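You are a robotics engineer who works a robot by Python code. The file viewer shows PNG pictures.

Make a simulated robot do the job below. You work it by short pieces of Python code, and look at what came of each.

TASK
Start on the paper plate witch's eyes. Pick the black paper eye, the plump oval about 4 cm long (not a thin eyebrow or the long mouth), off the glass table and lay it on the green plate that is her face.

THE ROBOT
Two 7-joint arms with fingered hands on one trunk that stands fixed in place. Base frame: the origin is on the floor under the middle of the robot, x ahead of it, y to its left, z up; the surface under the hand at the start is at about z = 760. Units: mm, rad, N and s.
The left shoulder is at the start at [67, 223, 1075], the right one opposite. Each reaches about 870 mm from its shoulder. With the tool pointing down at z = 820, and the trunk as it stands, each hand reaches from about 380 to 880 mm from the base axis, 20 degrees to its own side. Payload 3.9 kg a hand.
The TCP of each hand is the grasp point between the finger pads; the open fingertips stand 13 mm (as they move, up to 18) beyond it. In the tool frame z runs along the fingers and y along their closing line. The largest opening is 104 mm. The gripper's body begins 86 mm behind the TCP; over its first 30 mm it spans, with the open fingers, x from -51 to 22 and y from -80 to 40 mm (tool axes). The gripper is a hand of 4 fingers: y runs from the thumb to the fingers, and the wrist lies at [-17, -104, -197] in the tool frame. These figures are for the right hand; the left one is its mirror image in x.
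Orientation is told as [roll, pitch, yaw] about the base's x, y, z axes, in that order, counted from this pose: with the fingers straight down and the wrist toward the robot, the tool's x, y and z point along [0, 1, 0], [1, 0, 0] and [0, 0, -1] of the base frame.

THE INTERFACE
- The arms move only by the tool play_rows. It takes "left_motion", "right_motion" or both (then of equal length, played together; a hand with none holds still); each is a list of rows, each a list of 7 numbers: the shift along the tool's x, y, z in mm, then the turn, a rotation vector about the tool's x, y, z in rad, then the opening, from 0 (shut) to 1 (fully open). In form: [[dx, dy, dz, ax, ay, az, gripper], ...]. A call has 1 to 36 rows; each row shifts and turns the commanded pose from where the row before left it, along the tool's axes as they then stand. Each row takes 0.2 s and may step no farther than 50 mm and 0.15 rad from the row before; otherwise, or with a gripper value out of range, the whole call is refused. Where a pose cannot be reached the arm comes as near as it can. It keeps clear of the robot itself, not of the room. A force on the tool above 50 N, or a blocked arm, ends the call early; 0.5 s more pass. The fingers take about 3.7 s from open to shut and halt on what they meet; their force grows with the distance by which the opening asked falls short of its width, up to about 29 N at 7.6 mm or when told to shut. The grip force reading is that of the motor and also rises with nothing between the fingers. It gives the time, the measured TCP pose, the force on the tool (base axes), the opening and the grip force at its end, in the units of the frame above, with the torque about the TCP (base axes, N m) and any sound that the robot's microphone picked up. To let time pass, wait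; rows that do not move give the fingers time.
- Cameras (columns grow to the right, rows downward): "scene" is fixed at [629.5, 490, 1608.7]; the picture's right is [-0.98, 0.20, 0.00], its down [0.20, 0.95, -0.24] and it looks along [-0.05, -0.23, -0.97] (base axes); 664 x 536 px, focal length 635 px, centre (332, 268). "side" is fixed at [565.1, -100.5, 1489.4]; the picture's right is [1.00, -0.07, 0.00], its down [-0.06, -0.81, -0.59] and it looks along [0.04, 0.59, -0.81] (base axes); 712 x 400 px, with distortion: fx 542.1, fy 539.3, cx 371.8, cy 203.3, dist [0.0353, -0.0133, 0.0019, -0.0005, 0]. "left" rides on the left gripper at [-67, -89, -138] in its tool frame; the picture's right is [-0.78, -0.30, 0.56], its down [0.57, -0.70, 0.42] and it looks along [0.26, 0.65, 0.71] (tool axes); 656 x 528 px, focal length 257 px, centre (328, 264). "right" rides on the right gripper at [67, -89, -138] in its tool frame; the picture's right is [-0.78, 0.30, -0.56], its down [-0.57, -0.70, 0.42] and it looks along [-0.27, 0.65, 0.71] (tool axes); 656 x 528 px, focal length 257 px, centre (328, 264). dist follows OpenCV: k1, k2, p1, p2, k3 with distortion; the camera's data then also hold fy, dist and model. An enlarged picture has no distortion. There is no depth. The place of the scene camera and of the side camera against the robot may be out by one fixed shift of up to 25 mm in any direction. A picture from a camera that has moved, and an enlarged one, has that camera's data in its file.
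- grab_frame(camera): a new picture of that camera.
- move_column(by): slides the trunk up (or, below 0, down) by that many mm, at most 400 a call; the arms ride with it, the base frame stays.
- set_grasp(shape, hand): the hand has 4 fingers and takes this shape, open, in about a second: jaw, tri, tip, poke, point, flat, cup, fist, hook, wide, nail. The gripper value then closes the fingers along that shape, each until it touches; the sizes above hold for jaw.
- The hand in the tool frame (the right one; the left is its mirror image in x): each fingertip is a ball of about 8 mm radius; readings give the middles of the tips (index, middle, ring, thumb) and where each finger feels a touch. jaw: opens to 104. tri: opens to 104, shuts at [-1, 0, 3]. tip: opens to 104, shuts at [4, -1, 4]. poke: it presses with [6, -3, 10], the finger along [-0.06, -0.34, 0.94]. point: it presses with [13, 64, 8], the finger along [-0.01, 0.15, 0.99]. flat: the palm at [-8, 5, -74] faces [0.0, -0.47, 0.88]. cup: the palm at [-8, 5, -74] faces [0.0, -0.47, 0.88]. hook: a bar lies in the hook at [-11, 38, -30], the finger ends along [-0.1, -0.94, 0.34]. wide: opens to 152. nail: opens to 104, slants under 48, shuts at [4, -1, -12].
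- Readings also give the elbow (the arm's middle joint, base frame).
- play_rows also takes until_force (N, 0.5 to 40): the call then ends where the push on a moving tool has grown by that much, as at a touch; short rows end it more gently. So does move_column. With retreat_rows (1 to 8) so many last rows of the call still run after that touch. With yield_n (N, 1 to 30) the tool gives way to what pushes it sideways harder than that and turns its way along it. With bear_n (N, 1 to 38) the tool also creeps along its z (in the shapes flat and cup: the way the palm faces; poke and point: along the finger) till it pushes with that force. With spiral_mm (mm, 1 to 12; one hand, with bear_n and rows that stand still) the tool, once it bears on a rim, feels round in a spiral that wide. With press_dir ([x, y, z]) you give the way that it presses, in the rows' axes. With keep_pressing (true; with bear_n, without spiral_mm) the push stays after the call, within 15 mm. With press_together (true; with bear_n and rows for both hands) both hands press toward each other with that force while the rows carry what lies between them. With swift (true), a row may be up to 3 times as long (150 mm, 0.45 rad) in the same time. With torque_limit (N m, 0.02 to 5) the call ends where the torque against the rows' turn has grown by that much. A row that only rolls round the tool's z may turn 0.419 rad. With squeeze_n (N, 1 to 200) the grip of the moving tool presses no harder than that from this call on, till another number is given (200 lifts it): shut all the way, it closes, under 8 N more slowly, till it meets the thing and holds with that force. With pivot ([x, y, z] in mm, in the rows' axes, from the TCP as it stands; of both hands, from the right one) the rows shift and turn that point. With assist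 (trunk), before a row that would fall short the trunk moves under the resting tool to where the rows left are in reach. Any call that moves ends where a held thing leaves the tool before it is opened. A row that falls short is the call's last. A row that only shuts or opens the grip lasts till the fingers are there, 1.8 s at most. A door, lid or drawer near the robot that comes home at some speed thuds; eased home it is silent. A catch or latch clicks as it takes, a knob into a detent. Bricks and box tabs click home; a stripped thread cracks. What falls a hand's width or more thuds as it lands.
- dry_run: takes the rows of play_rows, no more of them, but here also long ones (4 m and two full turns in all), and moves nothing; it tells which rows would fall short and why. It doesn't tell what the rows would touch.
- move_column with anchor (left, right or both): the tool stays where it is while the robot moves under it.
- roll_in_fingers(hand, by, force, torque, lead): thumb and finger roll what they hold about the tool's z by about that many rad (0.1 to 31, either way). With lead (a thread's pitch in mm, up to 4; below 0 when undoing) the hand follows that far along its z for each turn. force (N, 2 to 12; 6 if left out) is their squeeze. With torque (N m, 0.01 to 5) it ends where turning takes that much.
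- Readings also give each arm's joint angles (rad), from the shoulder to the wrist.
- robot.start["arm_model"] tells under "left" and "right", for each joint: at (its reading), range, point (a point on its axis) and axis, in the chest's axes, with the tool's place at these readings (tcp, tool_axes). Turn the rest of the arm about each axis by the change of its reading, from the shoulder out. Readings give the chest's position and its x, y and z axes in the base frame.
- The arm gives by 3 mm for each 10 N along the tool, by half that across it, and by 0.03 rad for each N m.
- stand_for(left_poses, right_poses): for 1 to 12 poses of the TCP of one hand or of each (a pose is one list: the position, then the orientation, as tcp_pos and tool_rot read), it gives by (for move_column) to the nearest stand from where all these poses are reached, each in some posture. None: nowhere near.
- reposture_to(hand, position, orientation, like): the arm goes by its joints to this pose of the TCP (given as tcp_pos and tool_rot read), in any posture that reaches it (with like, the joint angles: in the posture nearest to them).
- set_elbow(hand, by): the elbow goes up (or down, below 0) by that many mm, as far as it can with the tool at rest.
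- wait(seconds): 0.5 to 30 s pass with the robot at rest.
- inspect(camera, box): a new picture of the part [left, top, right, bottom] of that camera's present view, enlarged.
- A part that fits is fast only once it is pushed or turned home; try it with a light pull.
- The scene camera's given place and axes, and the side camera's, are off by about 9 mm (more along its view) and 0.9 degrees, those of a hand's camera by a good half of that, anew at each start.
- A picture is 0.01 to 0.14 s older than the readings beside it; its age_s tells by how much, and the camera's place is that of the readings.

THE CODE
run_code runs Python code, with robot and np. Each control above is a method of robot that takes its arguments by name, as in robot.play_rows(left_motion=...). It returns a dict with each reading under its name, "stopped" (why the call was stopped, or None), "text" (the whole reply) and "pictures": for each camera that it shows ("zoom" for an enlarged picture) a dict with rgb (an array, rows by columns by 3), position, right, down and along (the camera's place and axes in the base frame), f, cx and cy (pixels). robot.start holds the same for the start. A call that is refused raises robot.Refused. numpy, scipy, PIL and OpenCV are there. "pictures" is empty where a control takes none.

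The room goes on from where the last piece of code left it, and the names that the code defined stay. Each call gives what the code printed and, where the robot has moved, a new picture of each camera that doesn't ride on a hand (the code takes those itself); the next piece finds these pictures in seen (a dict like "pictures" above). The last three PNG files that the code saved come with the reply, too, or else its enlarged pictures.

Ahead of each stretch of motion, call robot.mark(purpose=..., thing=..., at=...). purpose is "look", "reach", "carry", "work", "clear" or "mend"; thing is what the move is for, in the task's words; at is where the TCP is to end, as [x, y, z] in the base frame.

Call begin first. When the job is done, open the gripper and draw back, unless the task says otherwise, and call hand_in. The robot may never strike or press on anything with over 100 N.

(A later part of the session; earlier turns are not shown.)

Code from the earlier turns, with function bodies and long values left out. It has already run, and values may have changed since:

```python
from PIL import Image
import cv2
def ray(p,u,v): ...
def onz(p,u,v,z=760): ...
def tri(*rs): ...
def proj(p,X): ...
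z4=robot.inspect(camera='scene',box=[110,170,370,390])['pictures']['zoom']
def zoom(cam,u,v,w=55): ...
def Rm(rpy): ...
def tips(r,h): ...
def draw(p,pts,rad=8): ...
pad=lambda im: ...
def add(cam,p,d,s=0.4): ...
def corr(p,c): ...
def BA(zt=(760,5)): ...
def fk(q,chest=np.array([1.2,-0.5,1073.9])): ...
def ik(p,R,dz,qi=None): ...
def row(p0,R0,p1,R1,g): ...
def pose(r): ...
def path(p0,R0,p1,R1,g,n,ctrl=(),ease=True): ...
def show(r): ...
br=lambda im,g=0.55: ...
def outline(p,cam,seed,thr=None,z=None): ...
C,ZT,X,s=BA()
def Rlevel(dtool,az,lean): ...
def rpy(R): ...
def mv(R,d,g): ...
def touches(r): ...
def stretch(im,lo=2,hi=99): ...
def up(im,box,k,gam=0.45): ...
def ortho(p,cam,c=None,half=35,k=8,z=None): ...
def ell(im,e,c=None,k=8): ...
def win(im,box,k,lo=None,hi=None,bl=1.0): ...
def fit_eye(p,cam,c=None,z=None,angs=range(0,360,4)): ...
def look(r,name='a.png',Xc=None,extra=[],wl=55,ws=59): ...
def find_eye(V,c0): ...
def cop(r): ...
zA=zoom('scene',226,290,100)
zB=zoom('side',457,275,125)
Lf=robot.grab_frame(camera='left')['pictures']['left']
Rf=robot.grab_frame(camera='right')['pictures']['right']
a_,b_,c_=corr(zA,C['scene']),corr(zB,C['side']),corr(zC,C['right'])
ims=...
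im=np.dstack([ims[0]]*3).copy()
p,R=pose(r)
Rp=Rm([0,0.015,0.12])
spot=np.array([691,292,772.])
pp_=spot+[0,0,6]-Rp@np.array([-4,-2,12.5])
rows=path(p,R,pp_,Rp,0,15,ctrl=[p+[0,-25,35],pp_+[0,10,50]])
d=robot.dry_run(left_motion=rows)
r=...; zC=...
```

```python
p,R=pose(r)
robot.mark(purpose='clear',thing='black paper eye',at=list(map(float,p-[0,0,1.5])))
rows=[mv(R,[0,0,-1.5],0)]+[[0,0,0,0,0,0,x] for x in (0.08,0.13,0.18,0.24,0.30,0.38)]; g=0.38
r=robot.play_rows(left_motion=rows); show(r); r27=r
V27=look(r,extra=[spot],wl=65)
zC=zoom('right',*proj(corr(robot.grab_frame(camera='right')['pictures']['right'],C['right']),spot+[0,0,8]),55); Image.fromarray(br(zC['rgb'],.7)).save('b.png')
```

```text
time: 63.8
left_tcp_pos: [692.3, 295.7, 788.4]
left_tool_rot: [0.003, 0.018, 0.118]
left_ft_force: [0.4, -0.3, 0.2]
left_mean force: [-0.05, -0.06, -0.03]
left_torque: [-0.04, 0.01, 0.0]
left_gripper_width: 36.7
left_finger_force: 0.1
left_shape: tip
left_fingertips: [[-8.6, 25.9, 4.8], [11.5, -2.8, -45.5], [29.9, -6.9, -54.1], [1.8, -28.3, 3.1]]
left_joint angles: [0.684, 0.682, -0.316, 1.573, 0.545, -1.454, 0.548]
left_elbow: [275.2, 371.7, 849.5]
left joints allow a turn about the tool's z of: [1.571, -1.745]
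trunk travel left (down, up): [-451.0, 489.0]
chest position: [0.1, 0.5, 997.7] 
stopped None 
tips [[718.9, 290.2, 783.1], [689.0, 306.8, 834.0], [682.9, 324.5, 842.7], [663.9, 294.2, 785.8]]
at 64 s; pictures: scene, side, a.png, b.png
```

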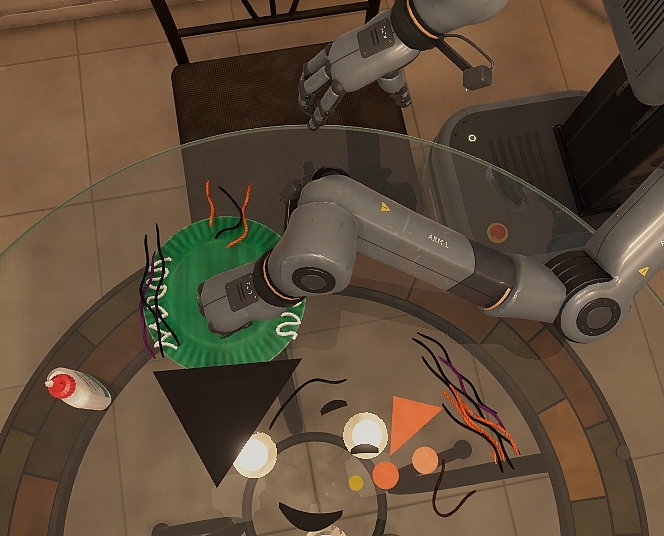

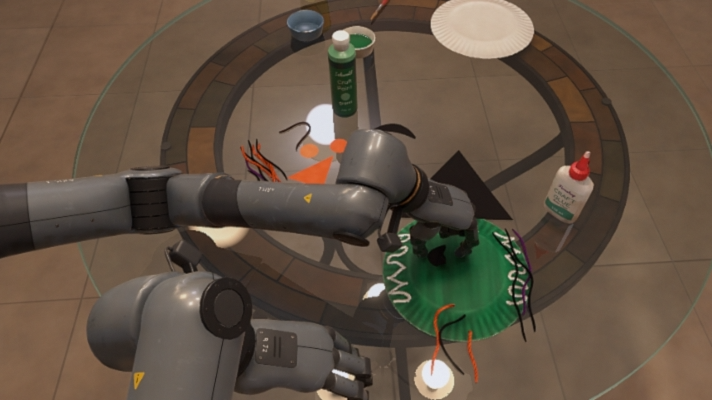

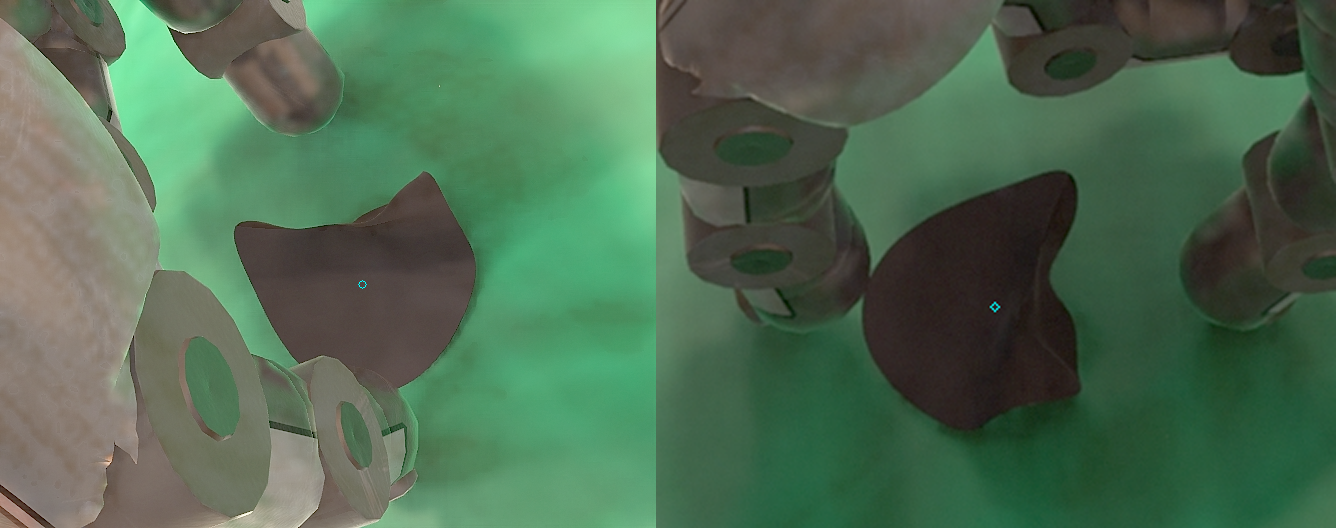

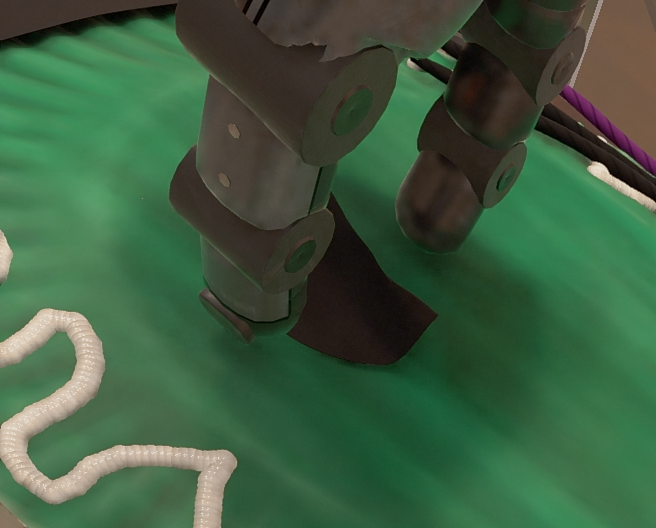

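```python
r=robot.wait(seconds=4); r28=r
def look3(r,Xc,extra=[],name='a.png',gam=0.5):
    out={};ims=[]
    for cam,w in (('left',55),('right',45),('side',50),('scene',50)):
        base=robot.grab_frame(camera=cam)['pictures'][cam]
        out[cam]=zoom(cam,*proj(corr(base,C[cam]),Xc),w)
        q=corr(out[cam],C[cam]); q['rgb']=br(q['rgb'],gam); im=draw(q,extra,0.5)
        uv=proj(q,Xc); sc=q['f']/((Xc-q['position'])@q['along']); k=9.5/sc
        ims.append(cv2.warpAffine(im,np.array([[k,0,330-k*uv[0]],[0,k,265-k*uv[1]]]),(660,530),flags=cv2.INTER_CUBIC))
        q2=dict(q); q2.update(f=q['f']*k,cx=330+k*(q['cx']-uv[0]),cy=265+k*(q['cy']-uv[1]),rgb=ims[-1]); out[cam+'_c']=q2
    Image.fromarray(np.vstack([np.hstack(ims[:2]),np.hstack(ims[2:])])).save(name)
    return out
V28=look3(r,spot+[-2,2,4])
```

```text
at 68 s; pictures: scene, side, a.png
```

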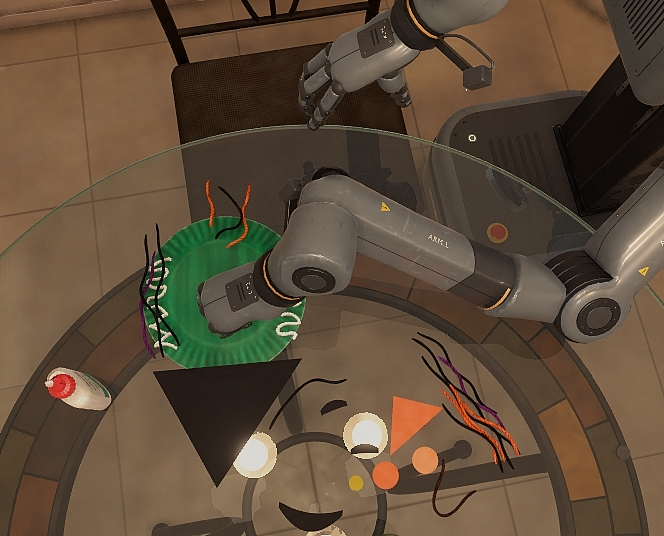

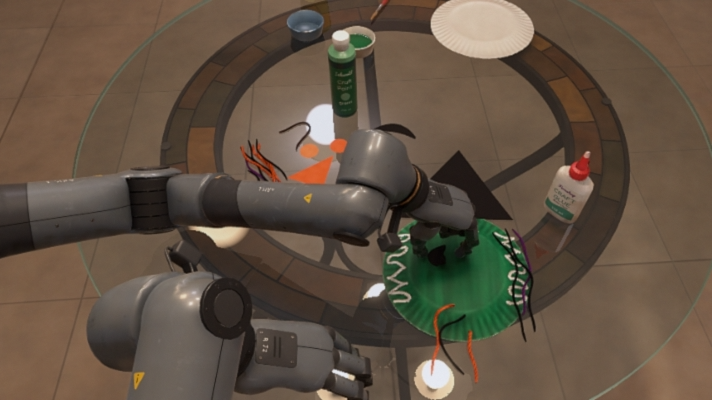

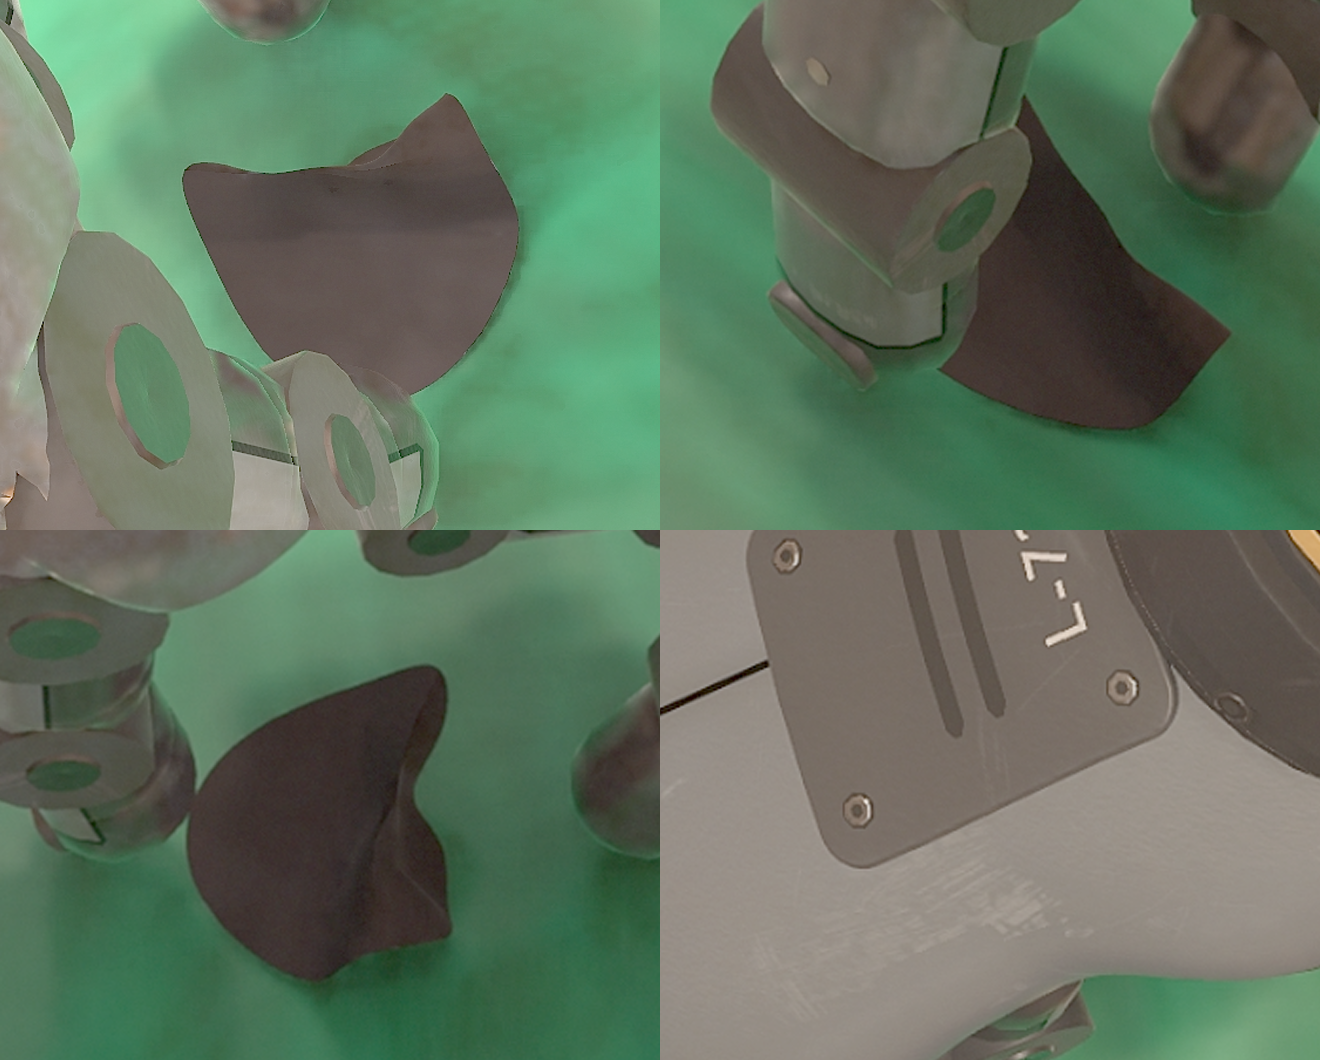

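```python
Lc,Rc,Sc=V28['left_c'],V28['right_c'],V28['side_c']
print('A',tri(ray(Lc,448,94),ray(Rc,570,332),ray(Sc,451,402)),tri(ray(Lc,448,94),ray(Sc,451,402)))
print('B',tri(ray(Lc,190,166),ray(Sc,430,137)))
print('D',tri(ray(Lc,350,168),ray(Sc,392,275)))
def curve(cA,ptsA,cB,polyB):
    polyB=np.array(polyB,float); dense=np.vstack([np.linspace(a,b,30) for a,b in zip(polyB,polyB[1:])])
    for u in ptsA:
        res=[tri(ray(cA,*u),ray(cB,*v)) for v in dense]; i=int(np.argmin([x[1][0] for x in res])); print(u,dense[i].round(),res[i][0].round(1),round(res[i][1][0],2))
print('-y edge'); curve(Sc,[(451,402),(400,418),(355,428),(320,450),(270,433),(220,395)],Lc,[(448,94),(470,120),(497,170),(518,215),(510,265),(480,335),(440,375),(412,393)])
print('+y edge'); curve(Sc,[(420,136),(380,148),(330,165),(280,185)],Lc,[(190,166),(183,180),(200,235),(230,300),(270,358)])
print('ridge'); curve(Sc,[(428,170),(405,220),(392,275),(410,340),(440,385)],Lc,[(195,163),(270,174),(350,168),(395,145),(445,95)])
print('flap'); curve(Sc,[(415,275),(440,315),(447,360)],Lc,[(350,165),(370,148),(398,138)])
for u in ((188,305),(320,450),(415,275),(440,315),(451,402),(446,180)): print(u,onz(Sc,*u,772.5))
T=tips(r,'left'); print(T[[0,3]], [proj(Sc,t) for t in T[[0,3]]],[proj(Lc,t) for t in T[[0,3]]])
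Image.fromarray(np.hstack([cv2.resize(stretch(V28[c]['rgb'][50:480,150:560]),None,fx=1.7,fy=1.7) for c in ('left_c','side_c')])).save('a.png')
```

```text
A (array([697.924, 273.333, 781.663]), [np.float64(0.43820719202645947), np.float64(0.38054968656177984), np.float64(0.30552545522127306)]) (array([698.338, 274.115, 780.379]), [np.float64(0.1694426388098129), np.float64(0.16944263880985888)])
B (array([699.026, 300.205, 790.111]), [np.float64(0.17665563480015234), np.float64(0.1766556348002419)])
D (array([693.141, 285.412, 785.844]), [np.float64(1.0781326386934367), np.float64(1.0781326386933883)])
-y edge
(451, 402) [417. 390.] [722.1 343.4 657.1] 0.03
(400, 418) [473. 125.] [692.5 271.6 782.5] 0.01
(355, 428) [463. 352.] [699.3 307.2 717. ] 0.0
(320, 450) [512. 255.] [687.  278.8 763.9] 0.0
(270, 433) [510. 265.] [680.  274.3 776.4] 0.18
(220, 395) [485. 323.] [675.1 278.2 777.9] 0.0
+y edge
(420, 136) [186. 173.] [697.9 300.1 790.9] 0.0
(380, 148) [212. 262.] [696.6 309.  774.2] 0.0
(330, 165) [236. 308.] [691.4 308.6 772.1] 0.01
(280, 185) [260. 344.] [685.5 305.6 773.6] 0.0
ridge
(428, 170) [221. 167.] [698.7 297.9 787.6] 0.04
(405, 220) [273. 174.] [695.6 292.6 786.7] 0.04
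(392, 275) [328. 170.] [693.5 286.6 785.9] 0.04
(410, 340) [390. 147.] [695.  281.2 781.6] 0.01
(440, 385) [429. 111.] [697.6 276.5 780.2] 0.01
flap
(415, 275) [350. 165.] [696.4 287.8 781. ] 1.28
(440, 315) [360. 156.] [700.  288.1 774.3] 0.01
(447, 360) [398. 138.] [700.1 283.3 773.6] 0.22
(188, 305) [674.013 292.256 772.5  ]
(320, 450) [685.48  273.982 772.5  ]
(415, 275) [698.408 294.229 772.5  ]
(440, 315) [700.324 289.205 772.5  ]
(451, 402) [699.925 278.713 772.5  ]
(446, 180) [703.407 305.635 772.5  ]
[[718.94  290.113 783.109]
 [663.933 294.059 785.815]] [array([626.53, 244.87]), array([ 99.8  , 230.475])] [array([266.206,  -7.36 ]), array([332.78 , 480.012])]
at 68 s; pictures: a.png
```

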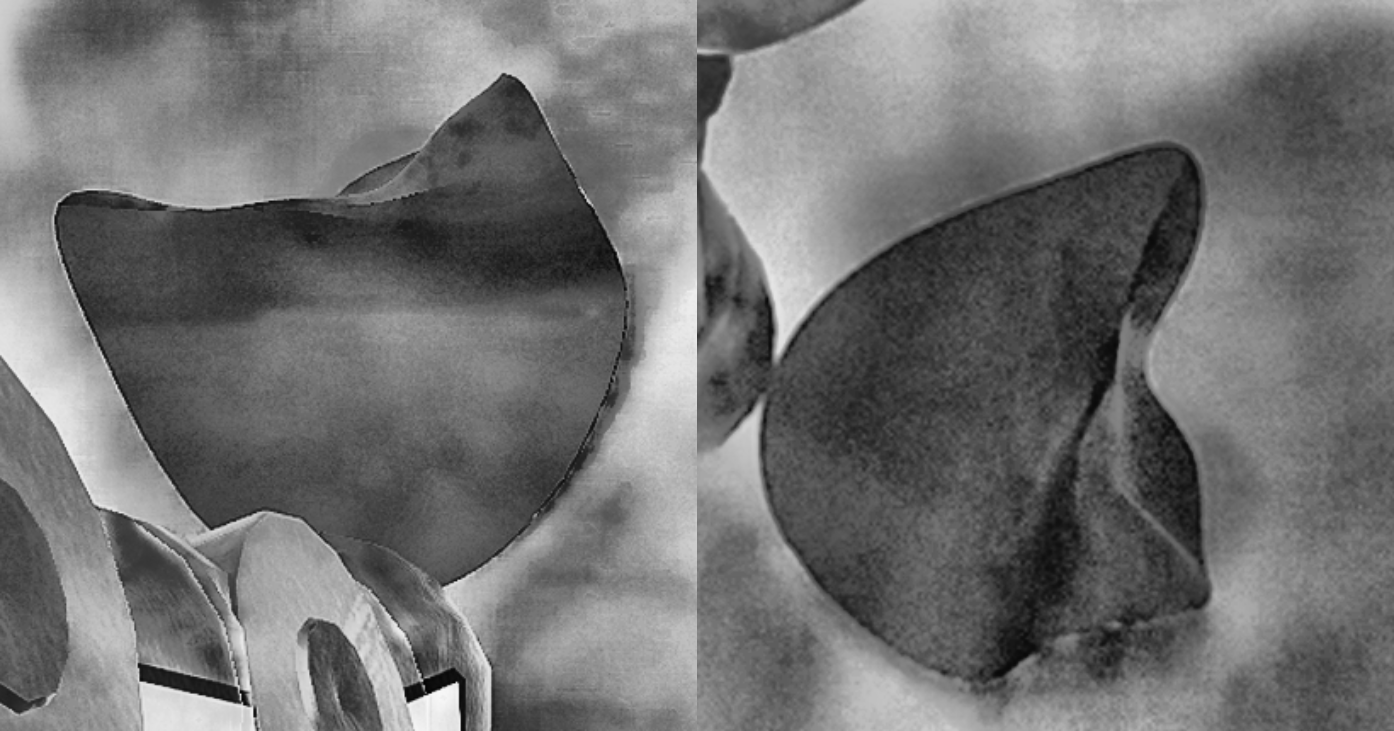

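```python
p,R=pose(r); g=0.70
Rs=Rm([-0.01,0.05,0.12]); it=np.array([-11,42.5,12.5]); rid=np.array([694.5,288,785.])
ps=rid+[0,0,8]-Rs@it
robot.mark(purpose='mend',thing='black paper eye',at=list(map(float,ps)))
rows=path(p,R,ps,Rs,lambda t:min(g,0.38+0.5*t),9,ctrl=[p+[-5,0,22],ps+[12,0,8]])
r=robot.play_rows(left_motion=rows); show(r); r29=r
T=tips(r,'left'); V29=look3(r,spot+[0,0,8],extra=[T[0],np.r_[T[0,:2],785],np.r_[T[0,:2],772.5]])
```

```text
time: 69.9
left_tcp_pos: [650.2, 295.3, 806.9]
left_tool_rot: [-0.013, 0.047, 0.116]
left_ft_force: [-0.3, 0.3, -0.6]
left_torque: [0.01, 0.01, -0.02]
left_gripper_width: 72.2
left_finger_force: 0.1
left_shape: tip
left_fingertips: [[-10.9, 44.2, 4.0], [11.5, -2.8, -45.5], [29.9, -6.9, -54.1], [0.3, -45.1, 3.2]]
left_joint angles: [0.609, 0.716, -0.246, 1.747, 0.586, -1.578, 0.576]
left_elbow: [259.8, 388.7, 837.6]
left joints allow a turn about the tool's z of: [1.92, -2.269]
trunk travel left (down, up): [-451.0, 489.0]
chest position: [0.1, 0.5, 997.7] 
stopped None 
tips [[695.1, 289.5, 801.0], [648.1, 307.2, 852.3], [642.3, 325.2, 860.9], [605.3, 290.3, 805.8]]
at 70 s; pictures: scene, side, a.png
```

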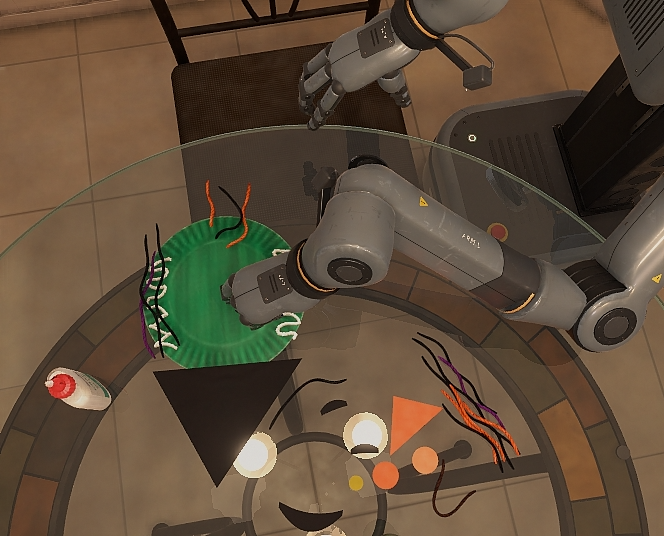

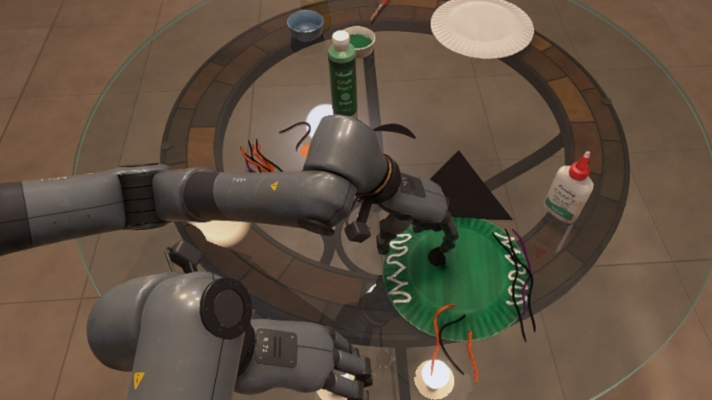

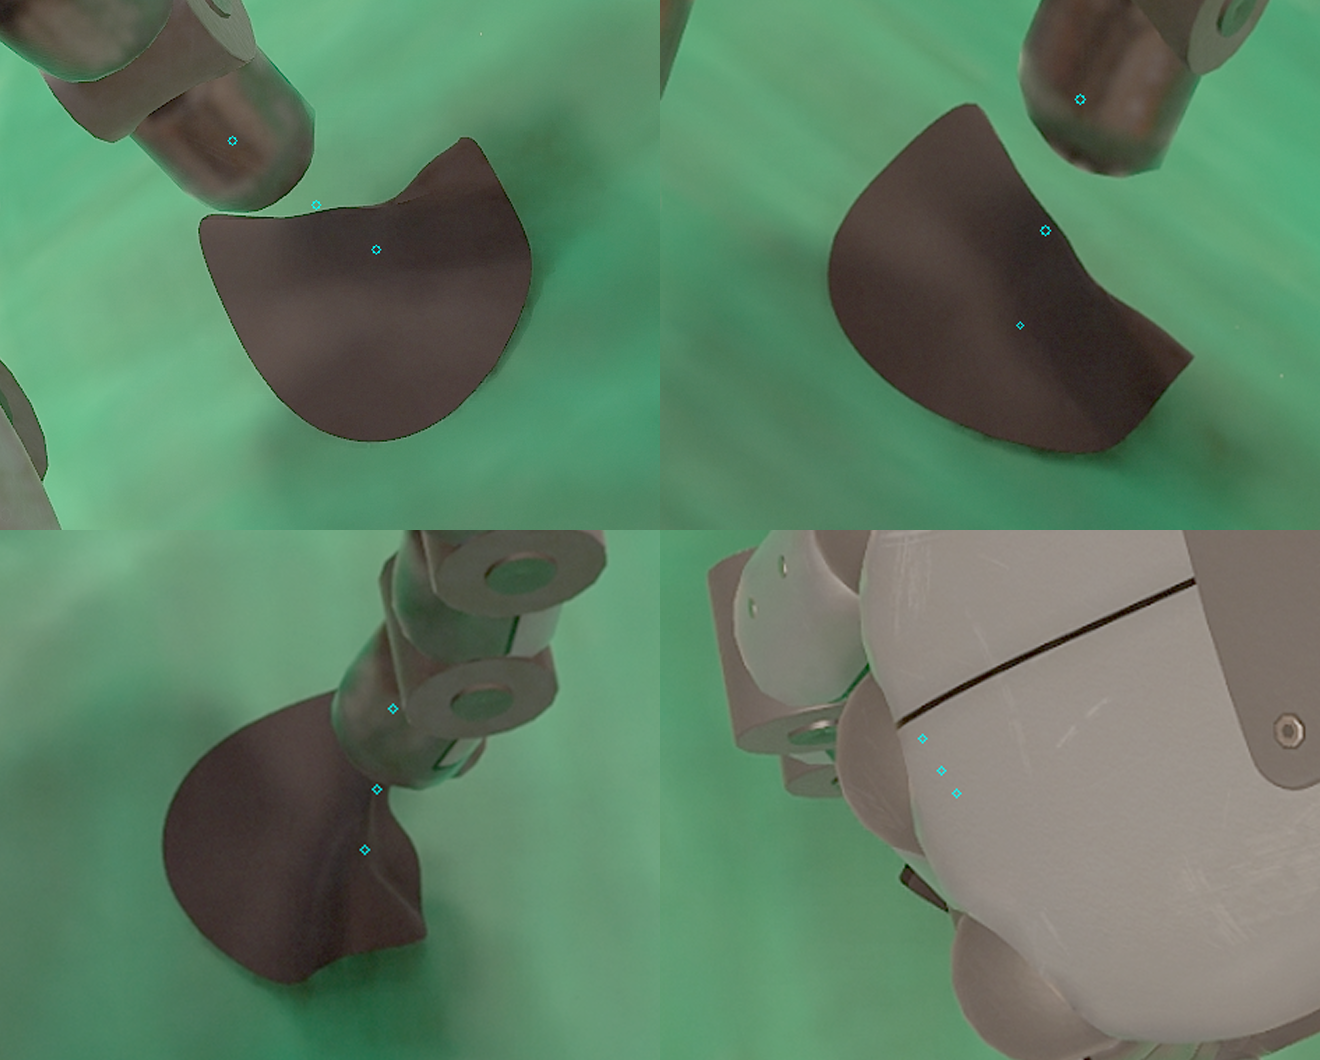

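```python
robot.mark(purpose='mend',thing='black paper eye',at=list(map(float,pose(r)[0]+[-6,-10,-14])))
r=robot.move_column(by=60,anchor='left'); show(r)
p,R=pose(r); T=tips(r,'left'); d0=np.array([693.5,288,793.5])-T[0]
rows=[mv(R,d0/2,g)]*2+[mv(R,[-0.9,-1.4,-1.1],g)]*6
r=robot.play_rows(left_motion=rows,until_force=4); show(r); r30=r
V30=look3(r,spot+[-3,-6,5])
```

```text
time: 71.5
left_tcp_pos: [651.6, 295.2, 806.0]
left_tool_rot: [-0.013, 0.049, 0.116]
left_ft_force: [-0.4, 0.0, 1.3]
left_torque: [-0.02, 0.03, 0.01]
left_gripper_width: 72.2
left_finger_force: 0.1
left_shape: tip
left_fingertips: [[-10.9, 44.2, 4.0], [11.5, -2.8, -45.5], [29.9, -6.9, -54.1], [0.3, -45.1, 3.2]]
left_joint angles: [0.52, 0.7, -0.3, 1.716, 0.536, -1.447, 0.588]
left_elbow: [240.1, 385.9, 884.1]
trunk travel left (down, up): [-511.0, 429.0]
chest position: [-1.0, -0.1, 1057.4] 
stopped None 
tips [[696.5, 289.4, 800.0], [649.6, 307.1, 851.4], [643.8, 325.1, 860.0], [606.7, 290.2, 805.0]]
time: 73.6
left_tcp_pos: [642.6, 284.6, 794.4]
left_tool_rot: [-0.013, 0.047, 0.116]
left_ft_force: [0.2, -0.4, 0.8]
left_torque: [0.02, 0.01, 0.02]
left_gripper_width: 72.3
left_finger_force: 0.2
left_shape: tip
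left_fingertips: [[-10.9, 44.2, 4.0], [11.5, -2.8, -45.5], [29.9, -6.9, -54.1], [0.3, -45.1, 3.2]]
left_joint angles: [0.487, 0.688, -0.316, 1.749, 0.506, -1.438, 0.614]
left_elbow: [231.8, 388.3, 872.3]
left joints allow a turn about the tool's z of: [2.094, -1.222]
trunk travel left (down, up): [-511.0, 429.0]
chest position: [-1.2, -0.1, 1057.4] 
stopped None 
tips [[687.5, 278.8, 788.5], [640.5, 296.5, 839.8], [634.7, 314.5, 848.4], [597.7, 279.6, 793.3]]
at 74 s; pictures: scene, side, a.png
```

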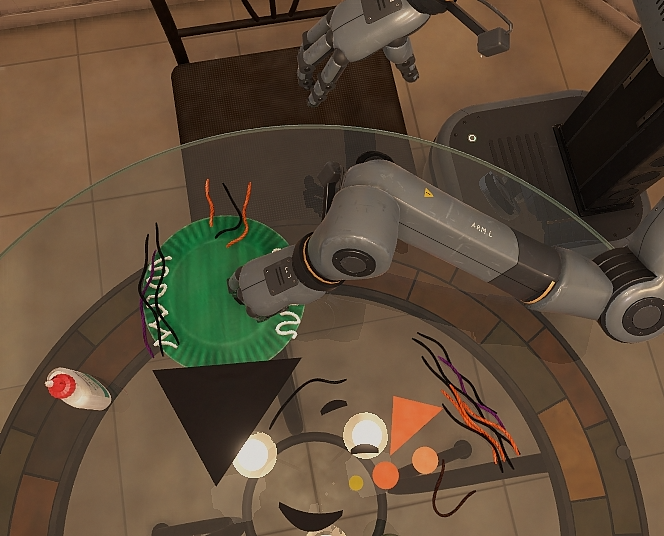

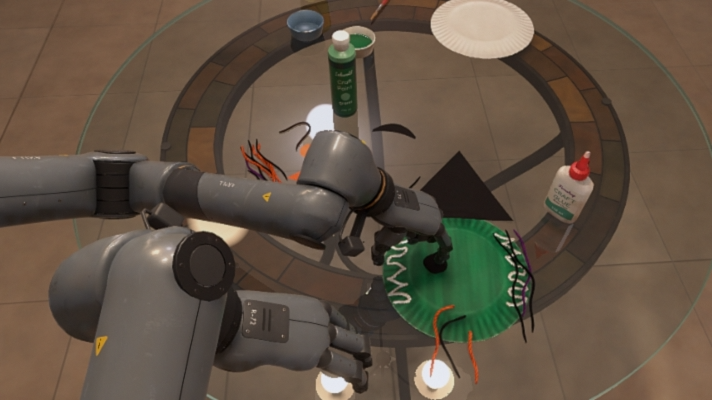

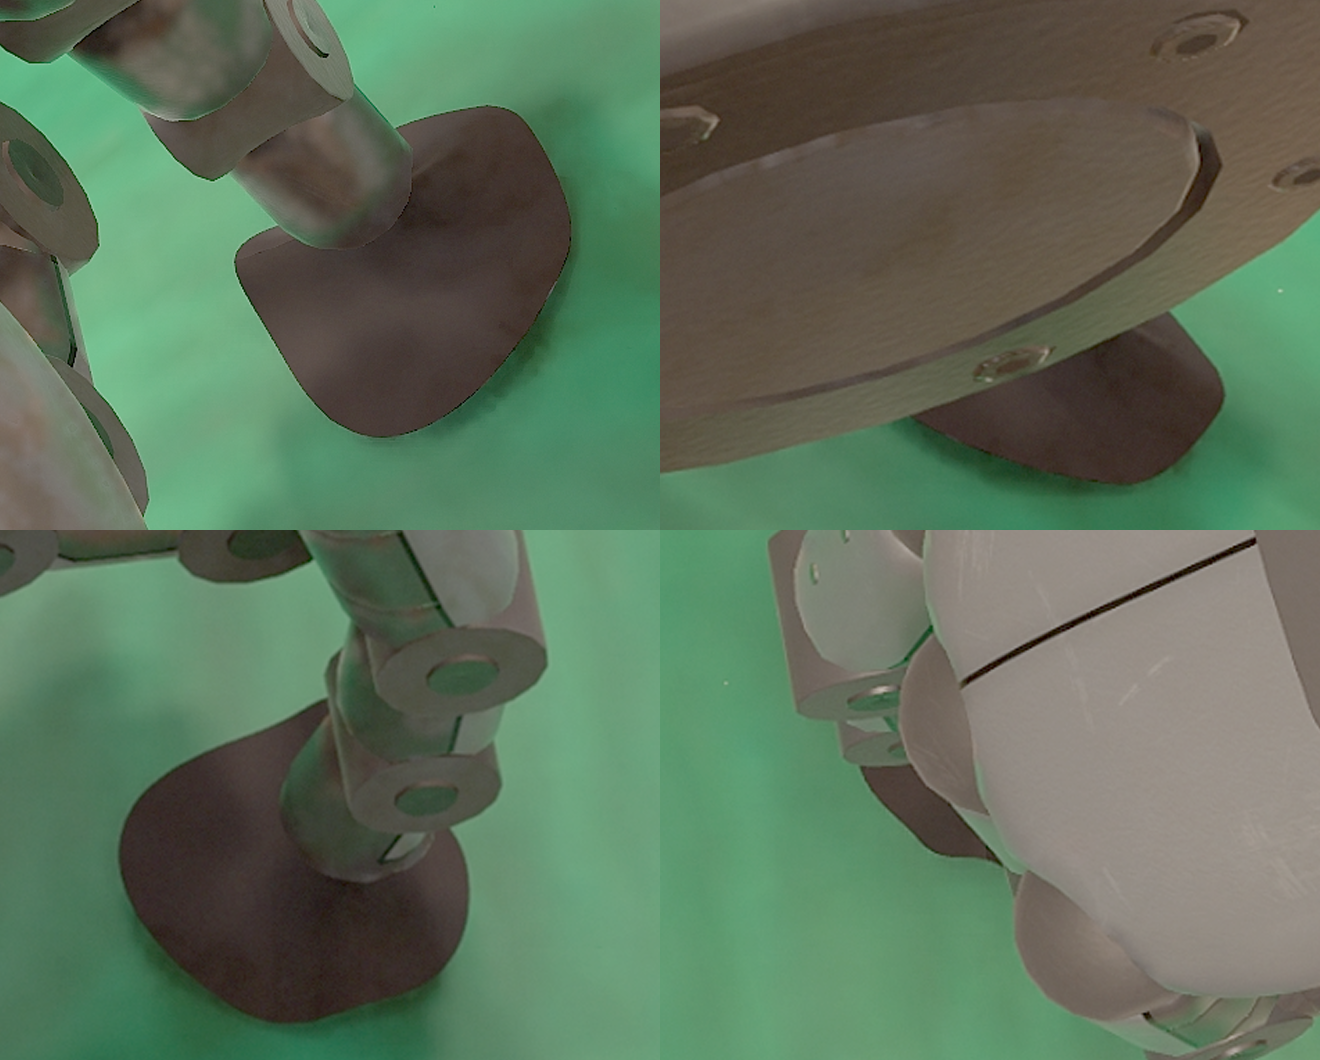

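```python
p,R=pose(r)
robot.mark(purpose='mend',thing='black paper eye',at=list(map(float,p+[0,7,-8])))
rows=[mv(R,[0,1.4,-1.1],g)]*5+[mv(R,[0,0,-1],g)]*8
r=robot.play_rows(left_motion=rows,until_force=3); show(r)
p,R=pose(r)
r=robot.play_rows(left_motion=[[0,0,0,0,0,0,g]]*4,bear_n=3.5); show(r); r31=r
V31=look3(r,tips(r,'left')[0]-[2,0,7])
```

```text
time: 76.9
left_tcp_pos: [642.0, 290.6, 786.5]
left_tool_rot: [-0.013, 0.043, 0.117]
left_ft_force: [-1.5, 0.3, 2.5]
left_torque: [0.0, -0.09, -0.01]
left_gripper_width: 76.0
left_finger_force: 0.0
left_shape: tip
left_fingertips: [[-11.1, 43.3, 5.1], [11.5, -2.8, -45.5], [29.9, -6.9, -54.1], [0.3, -45.1, 3.2]]
left_joint angles: [0.468, 0.691, -0.309, 1.742, 0.506, -1.414, 0.602]
left_elbow: [226.6, 386.6, 871.9]
left joints allow a turn about the tool's z of: [1.92, -1.222]
trunk travel left (down, up): [-510.0, 430.0]
chest position: [-1.5, -0.3, 1057.4]
stopped in row 11 (left hand): the force on the tool changed by as much as was asked; the commanded pose now lies on the row's line, as far along as the tool got 
stopped stopped in row 11 (left hand): the force on the tool changed by as much as was asked; the commanded pose now lies on the row's line, as far along as the tool got 
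tips [[686.1, 284.5, 779.7], [639.7, 302.5, 831.9], [633.9, 320.5, 840.5], [597.1, 285.6, 785.2]]
time: 77.9
left_tcp_pos: [642.5, 291.7, 785.4]
left_tool_rot: [-0.013, 0.041, 0.117]
left_ft_force: [-0.5, -0.2, 4.3]
left_mean force: [-0.12, -0.31, 2.46]
left_torque: [-0.02, -0.15, -0.03]
left_gripper_width: 71.6
left_finger_force: 0.1
left_shape: tip
left_fingertips: [[-11.1, 42.7, 3.0], [11.5, -2.8, -45.5], [29.9, -6.9, -54.1], [0.3, -45.1, 3.2]]
left_touch: [[-15.5, 46.3, 12.2], -, -, -]
left_joint angles: [0.466, 0.691, -0.309, 1.74, 0.503, -1.408, 0.602]
left_elbow: [223.5, 386.6, 872.1]
left joints allow a turn about the tool's z of: [1.92, -1.222]
trunk travel left (down, up): [-510.0, 430.0]
chest position: [-0.9, 0.5, 1056.9] 
stopped None 
tips [[686.1, 285.6, 780.8], [640.2, 303.6, 830.8], [634.3, 321.5, 839.3], [597.6, 286.7, 784.0]]
at 78 s; pictures: scene, side, a.png
```

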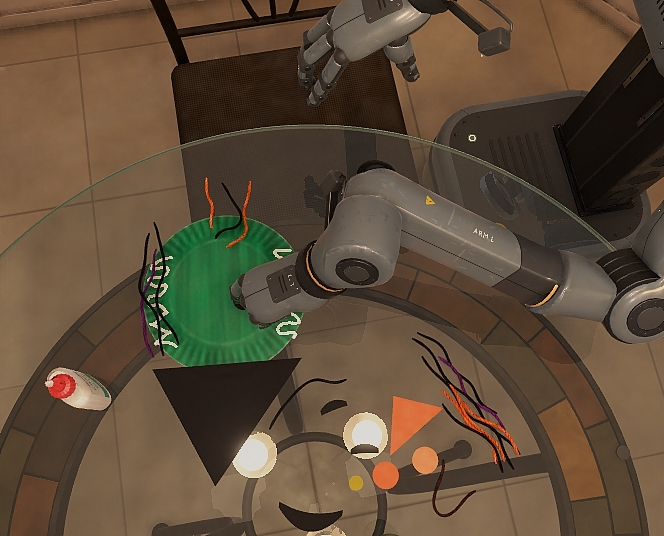

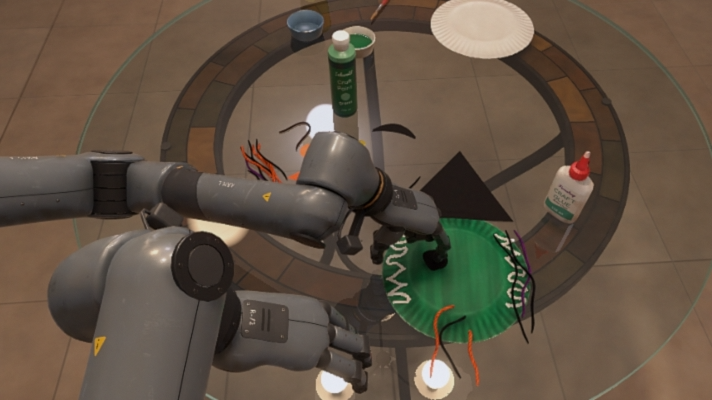

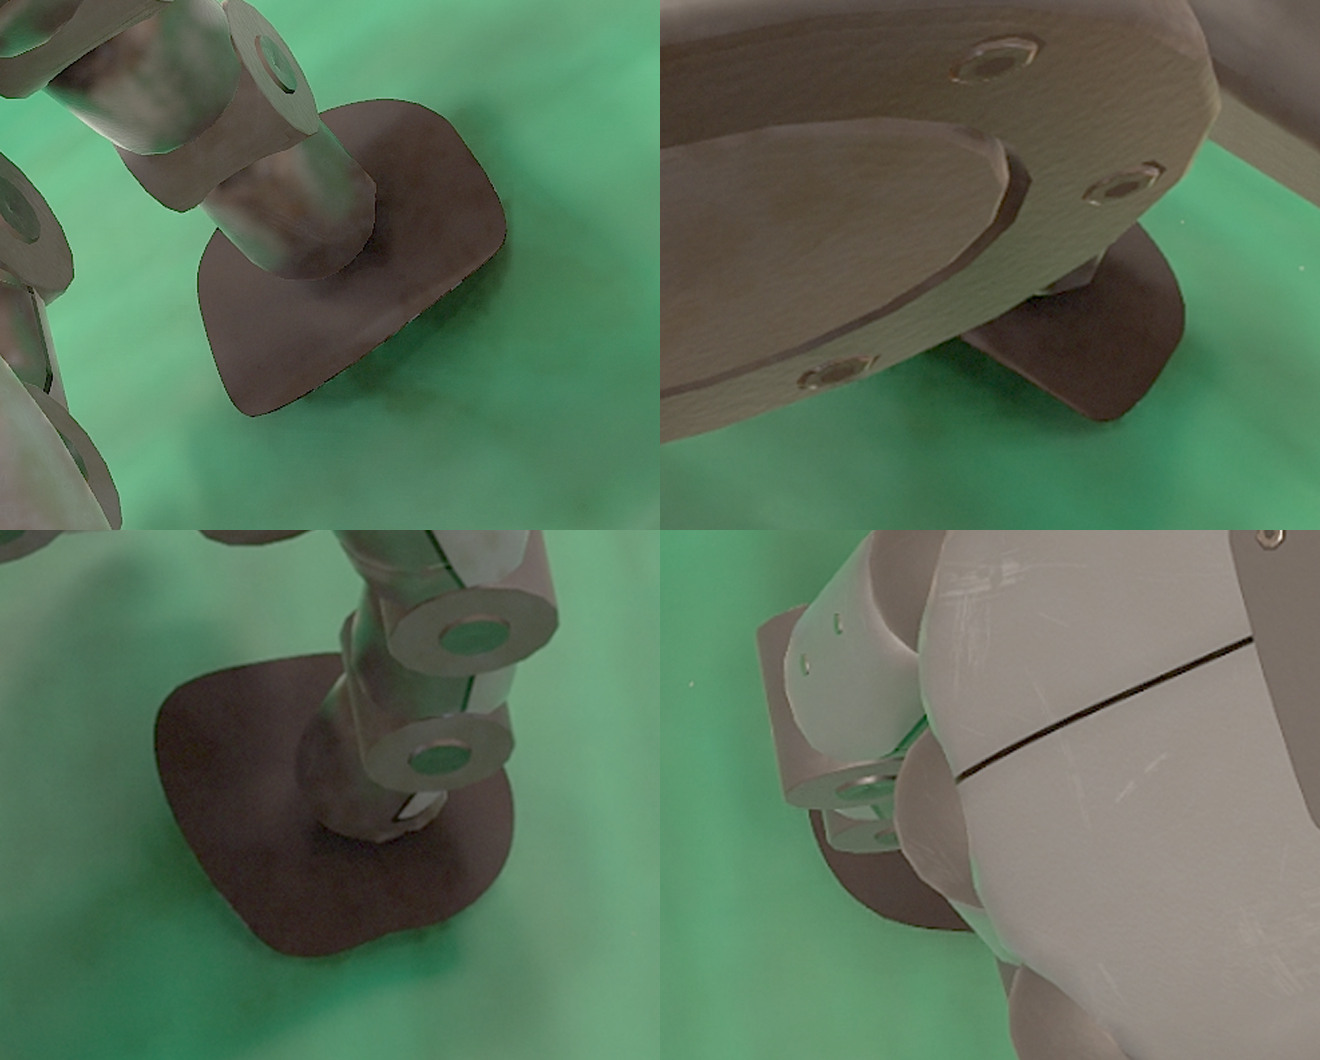

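```python
p,R=pose(r)
robot.mark(purpose='clear',thing='black paper eye',at=list(map(float,p+[0,0,22])))
r=robot.play_rows(left_motion=[mv(R,[0,0,d],g) for d in (2,3,4,5,5,4)]); show(r); r32=r
V32=look3(r,np.array([683,285,776.]))
```

```text
time: 79.5
left_tcp_pos: [642.2, 291.5, 807.3]
left_tool_rot: [-0.013, 0.046, 0.118]
left_ft_force: [-0.3, -0.6, -0.3]
left_torque: [-0.01, -0.01, 0.02]
left_gripper_width: 71.4
left_finger_force: 0.0
left_shape: tip
left_fingertips: [[-11.1, 42.7, 3.0], [11.5, -2.8, -45.5], [29.9, -6.9, -54.1], [0.3, -45.1, 3.2]]
left_joint angles: [0.497, 0.7, -0.291, 1.758, 0.529, -1.463, 0.6]
left_elbow: [234.0, 389.8, 877.2]
left joints allow a turn about the tool's z of: [2.094, -1.571]
trunk travel left (down, up): [-510.0, 430.0]
chest position: [0.6, 0.3, 1058.1] 
stopped None 
tips [[685.7, 285.4, 802.5], [640.1, 303.4, 852.7], [634.2, 321.4, 861.3], [597.3, 286.4, 806.2]]
at 80 s; pictures: scene, side, a.png
```

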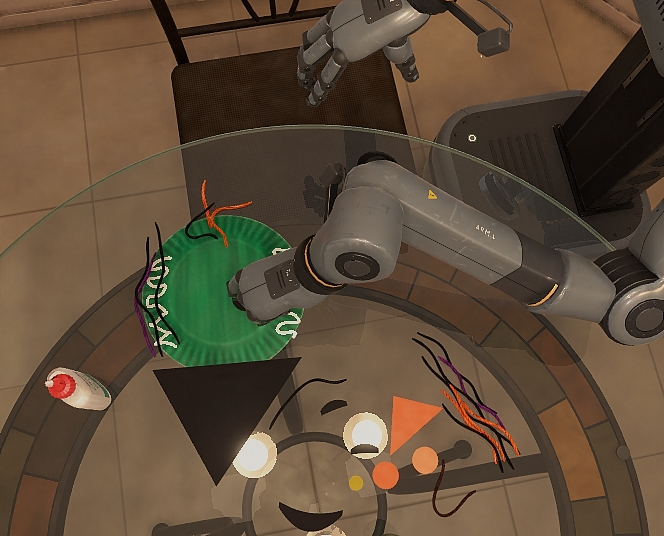

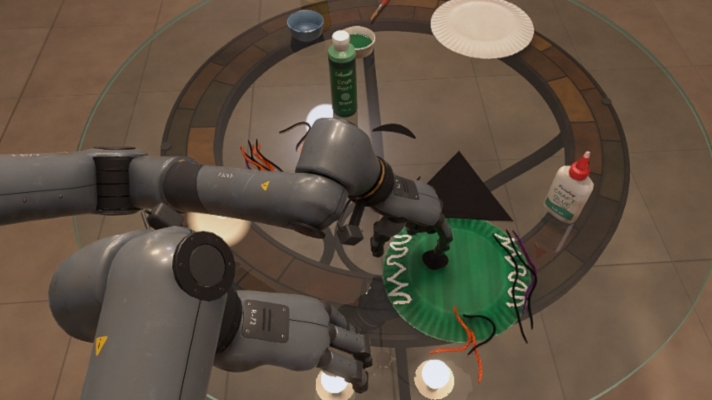

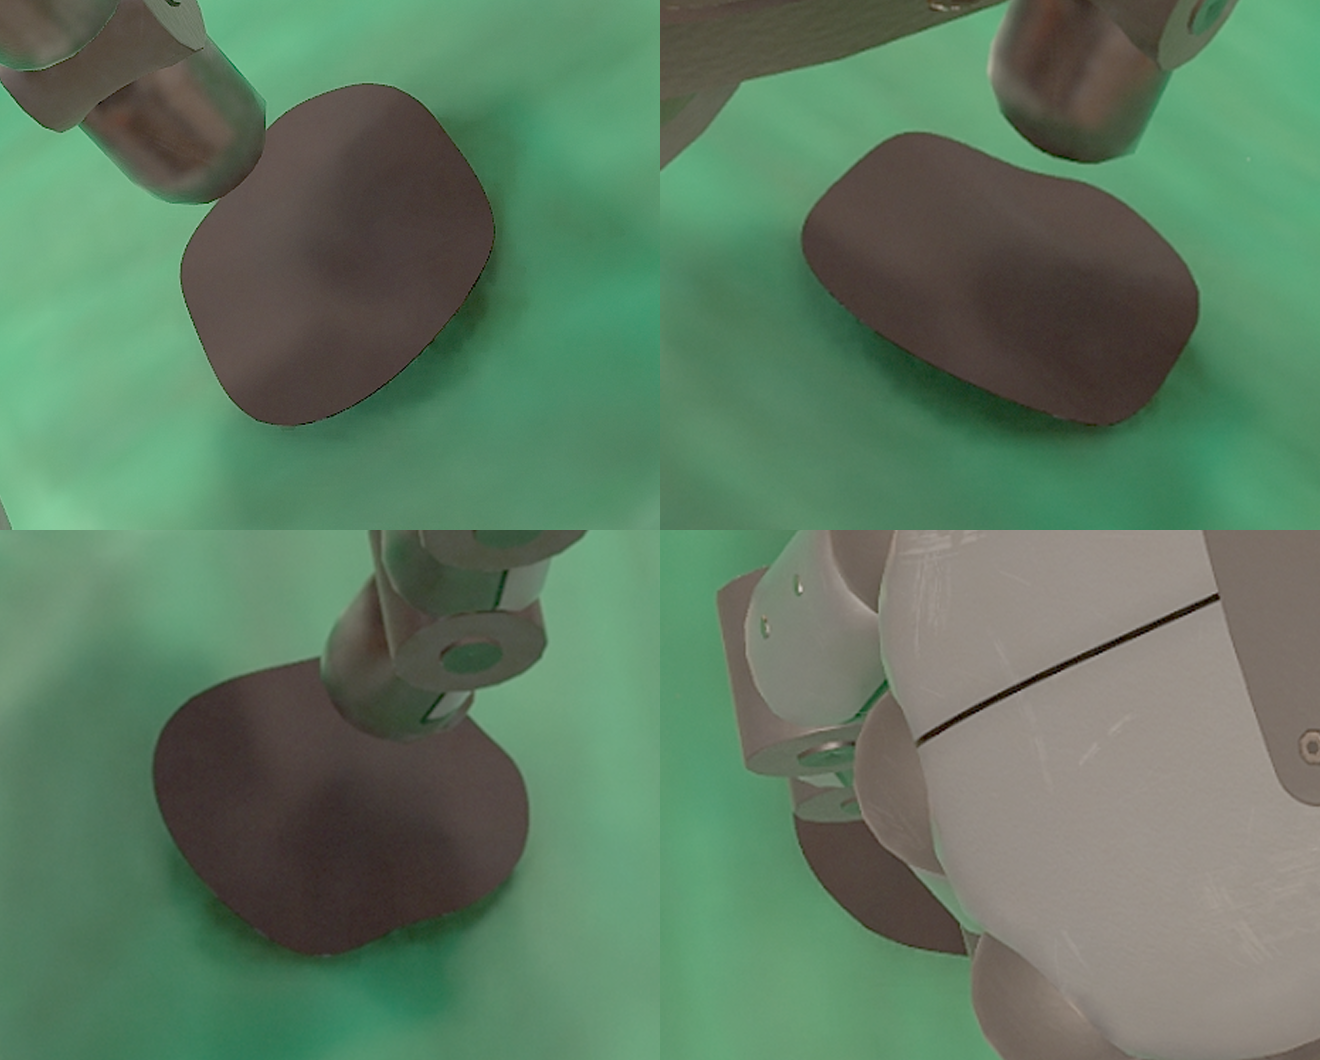

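```python
zY=zoom('scene',218,212,55); zYs=zoom('side',465,345,70); zH=zoom('scene',160,290,95); zHs=zoom('side',515,285,110)
cY=[700,180]
def grid(im,c,half,k,step=20):
    im=im.copy(); n=im.shape[0]
    for x in range(int(np.ceil((c[0]-half)/step))*step,int(c[0]+half),step):
        u=int(n/2+(x-c[0])*k); cv2.line(im,(u,0),(u,8),(255,255,255),1); cv2.putText(im,str(x),(u-14,22),0,0.4,(255,255,255))
        for y in range(int(np.ceil((c[1]-half)/step))*step,int(c[1]+half),step):
            v=int(n/2-(y-c[1])*k); cv2.circle(im,(u,v),1,(255,255,255),-1); cv2.putText(im,str(y),(2,v+4),0,0.4,(255,255,255))
    return im
og=lambda p,cam,c,half,k,z: grid(br(ortho(p,cam,c=c,half=half,k=k,z=z),0.7),c,half,k)
Image.fromarray(np.hstack([og(z4,'scene',cY,65,5,767),og(zY,'scene',cY,65,5,767)])).save('a.png')
cH=[810,260]
Image.fromarray(np.hstack([og(z4,'scene',cH,110,3,768),og(zH,'scene',cH,110,3,768)])).save('b.png')
Rf=robot.grab_frame(camera='right')['pictures']['right']; Lf=robot.grab_frame(camera='left')['pictures']['left']
zYr=zoom('right',*proj(corr(Rf,C['right']),[710,175,765]),60); zYl=zoom('left',*proj(corr(Lf,C['left']),[710,175,765]),100)
Image.fromarray(np.vstack([np.hstack([pad(br(zY['rgb'],.7)),pad(br(zYr['rgb'],.7))]),np.hstack([pad(br(zYs['rgb'],.7)),pad(br(zYl['rgb'],.7))])])).save('c.png')
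```

```text
at 80 s; pictures: a.png, b.png, c.png
```

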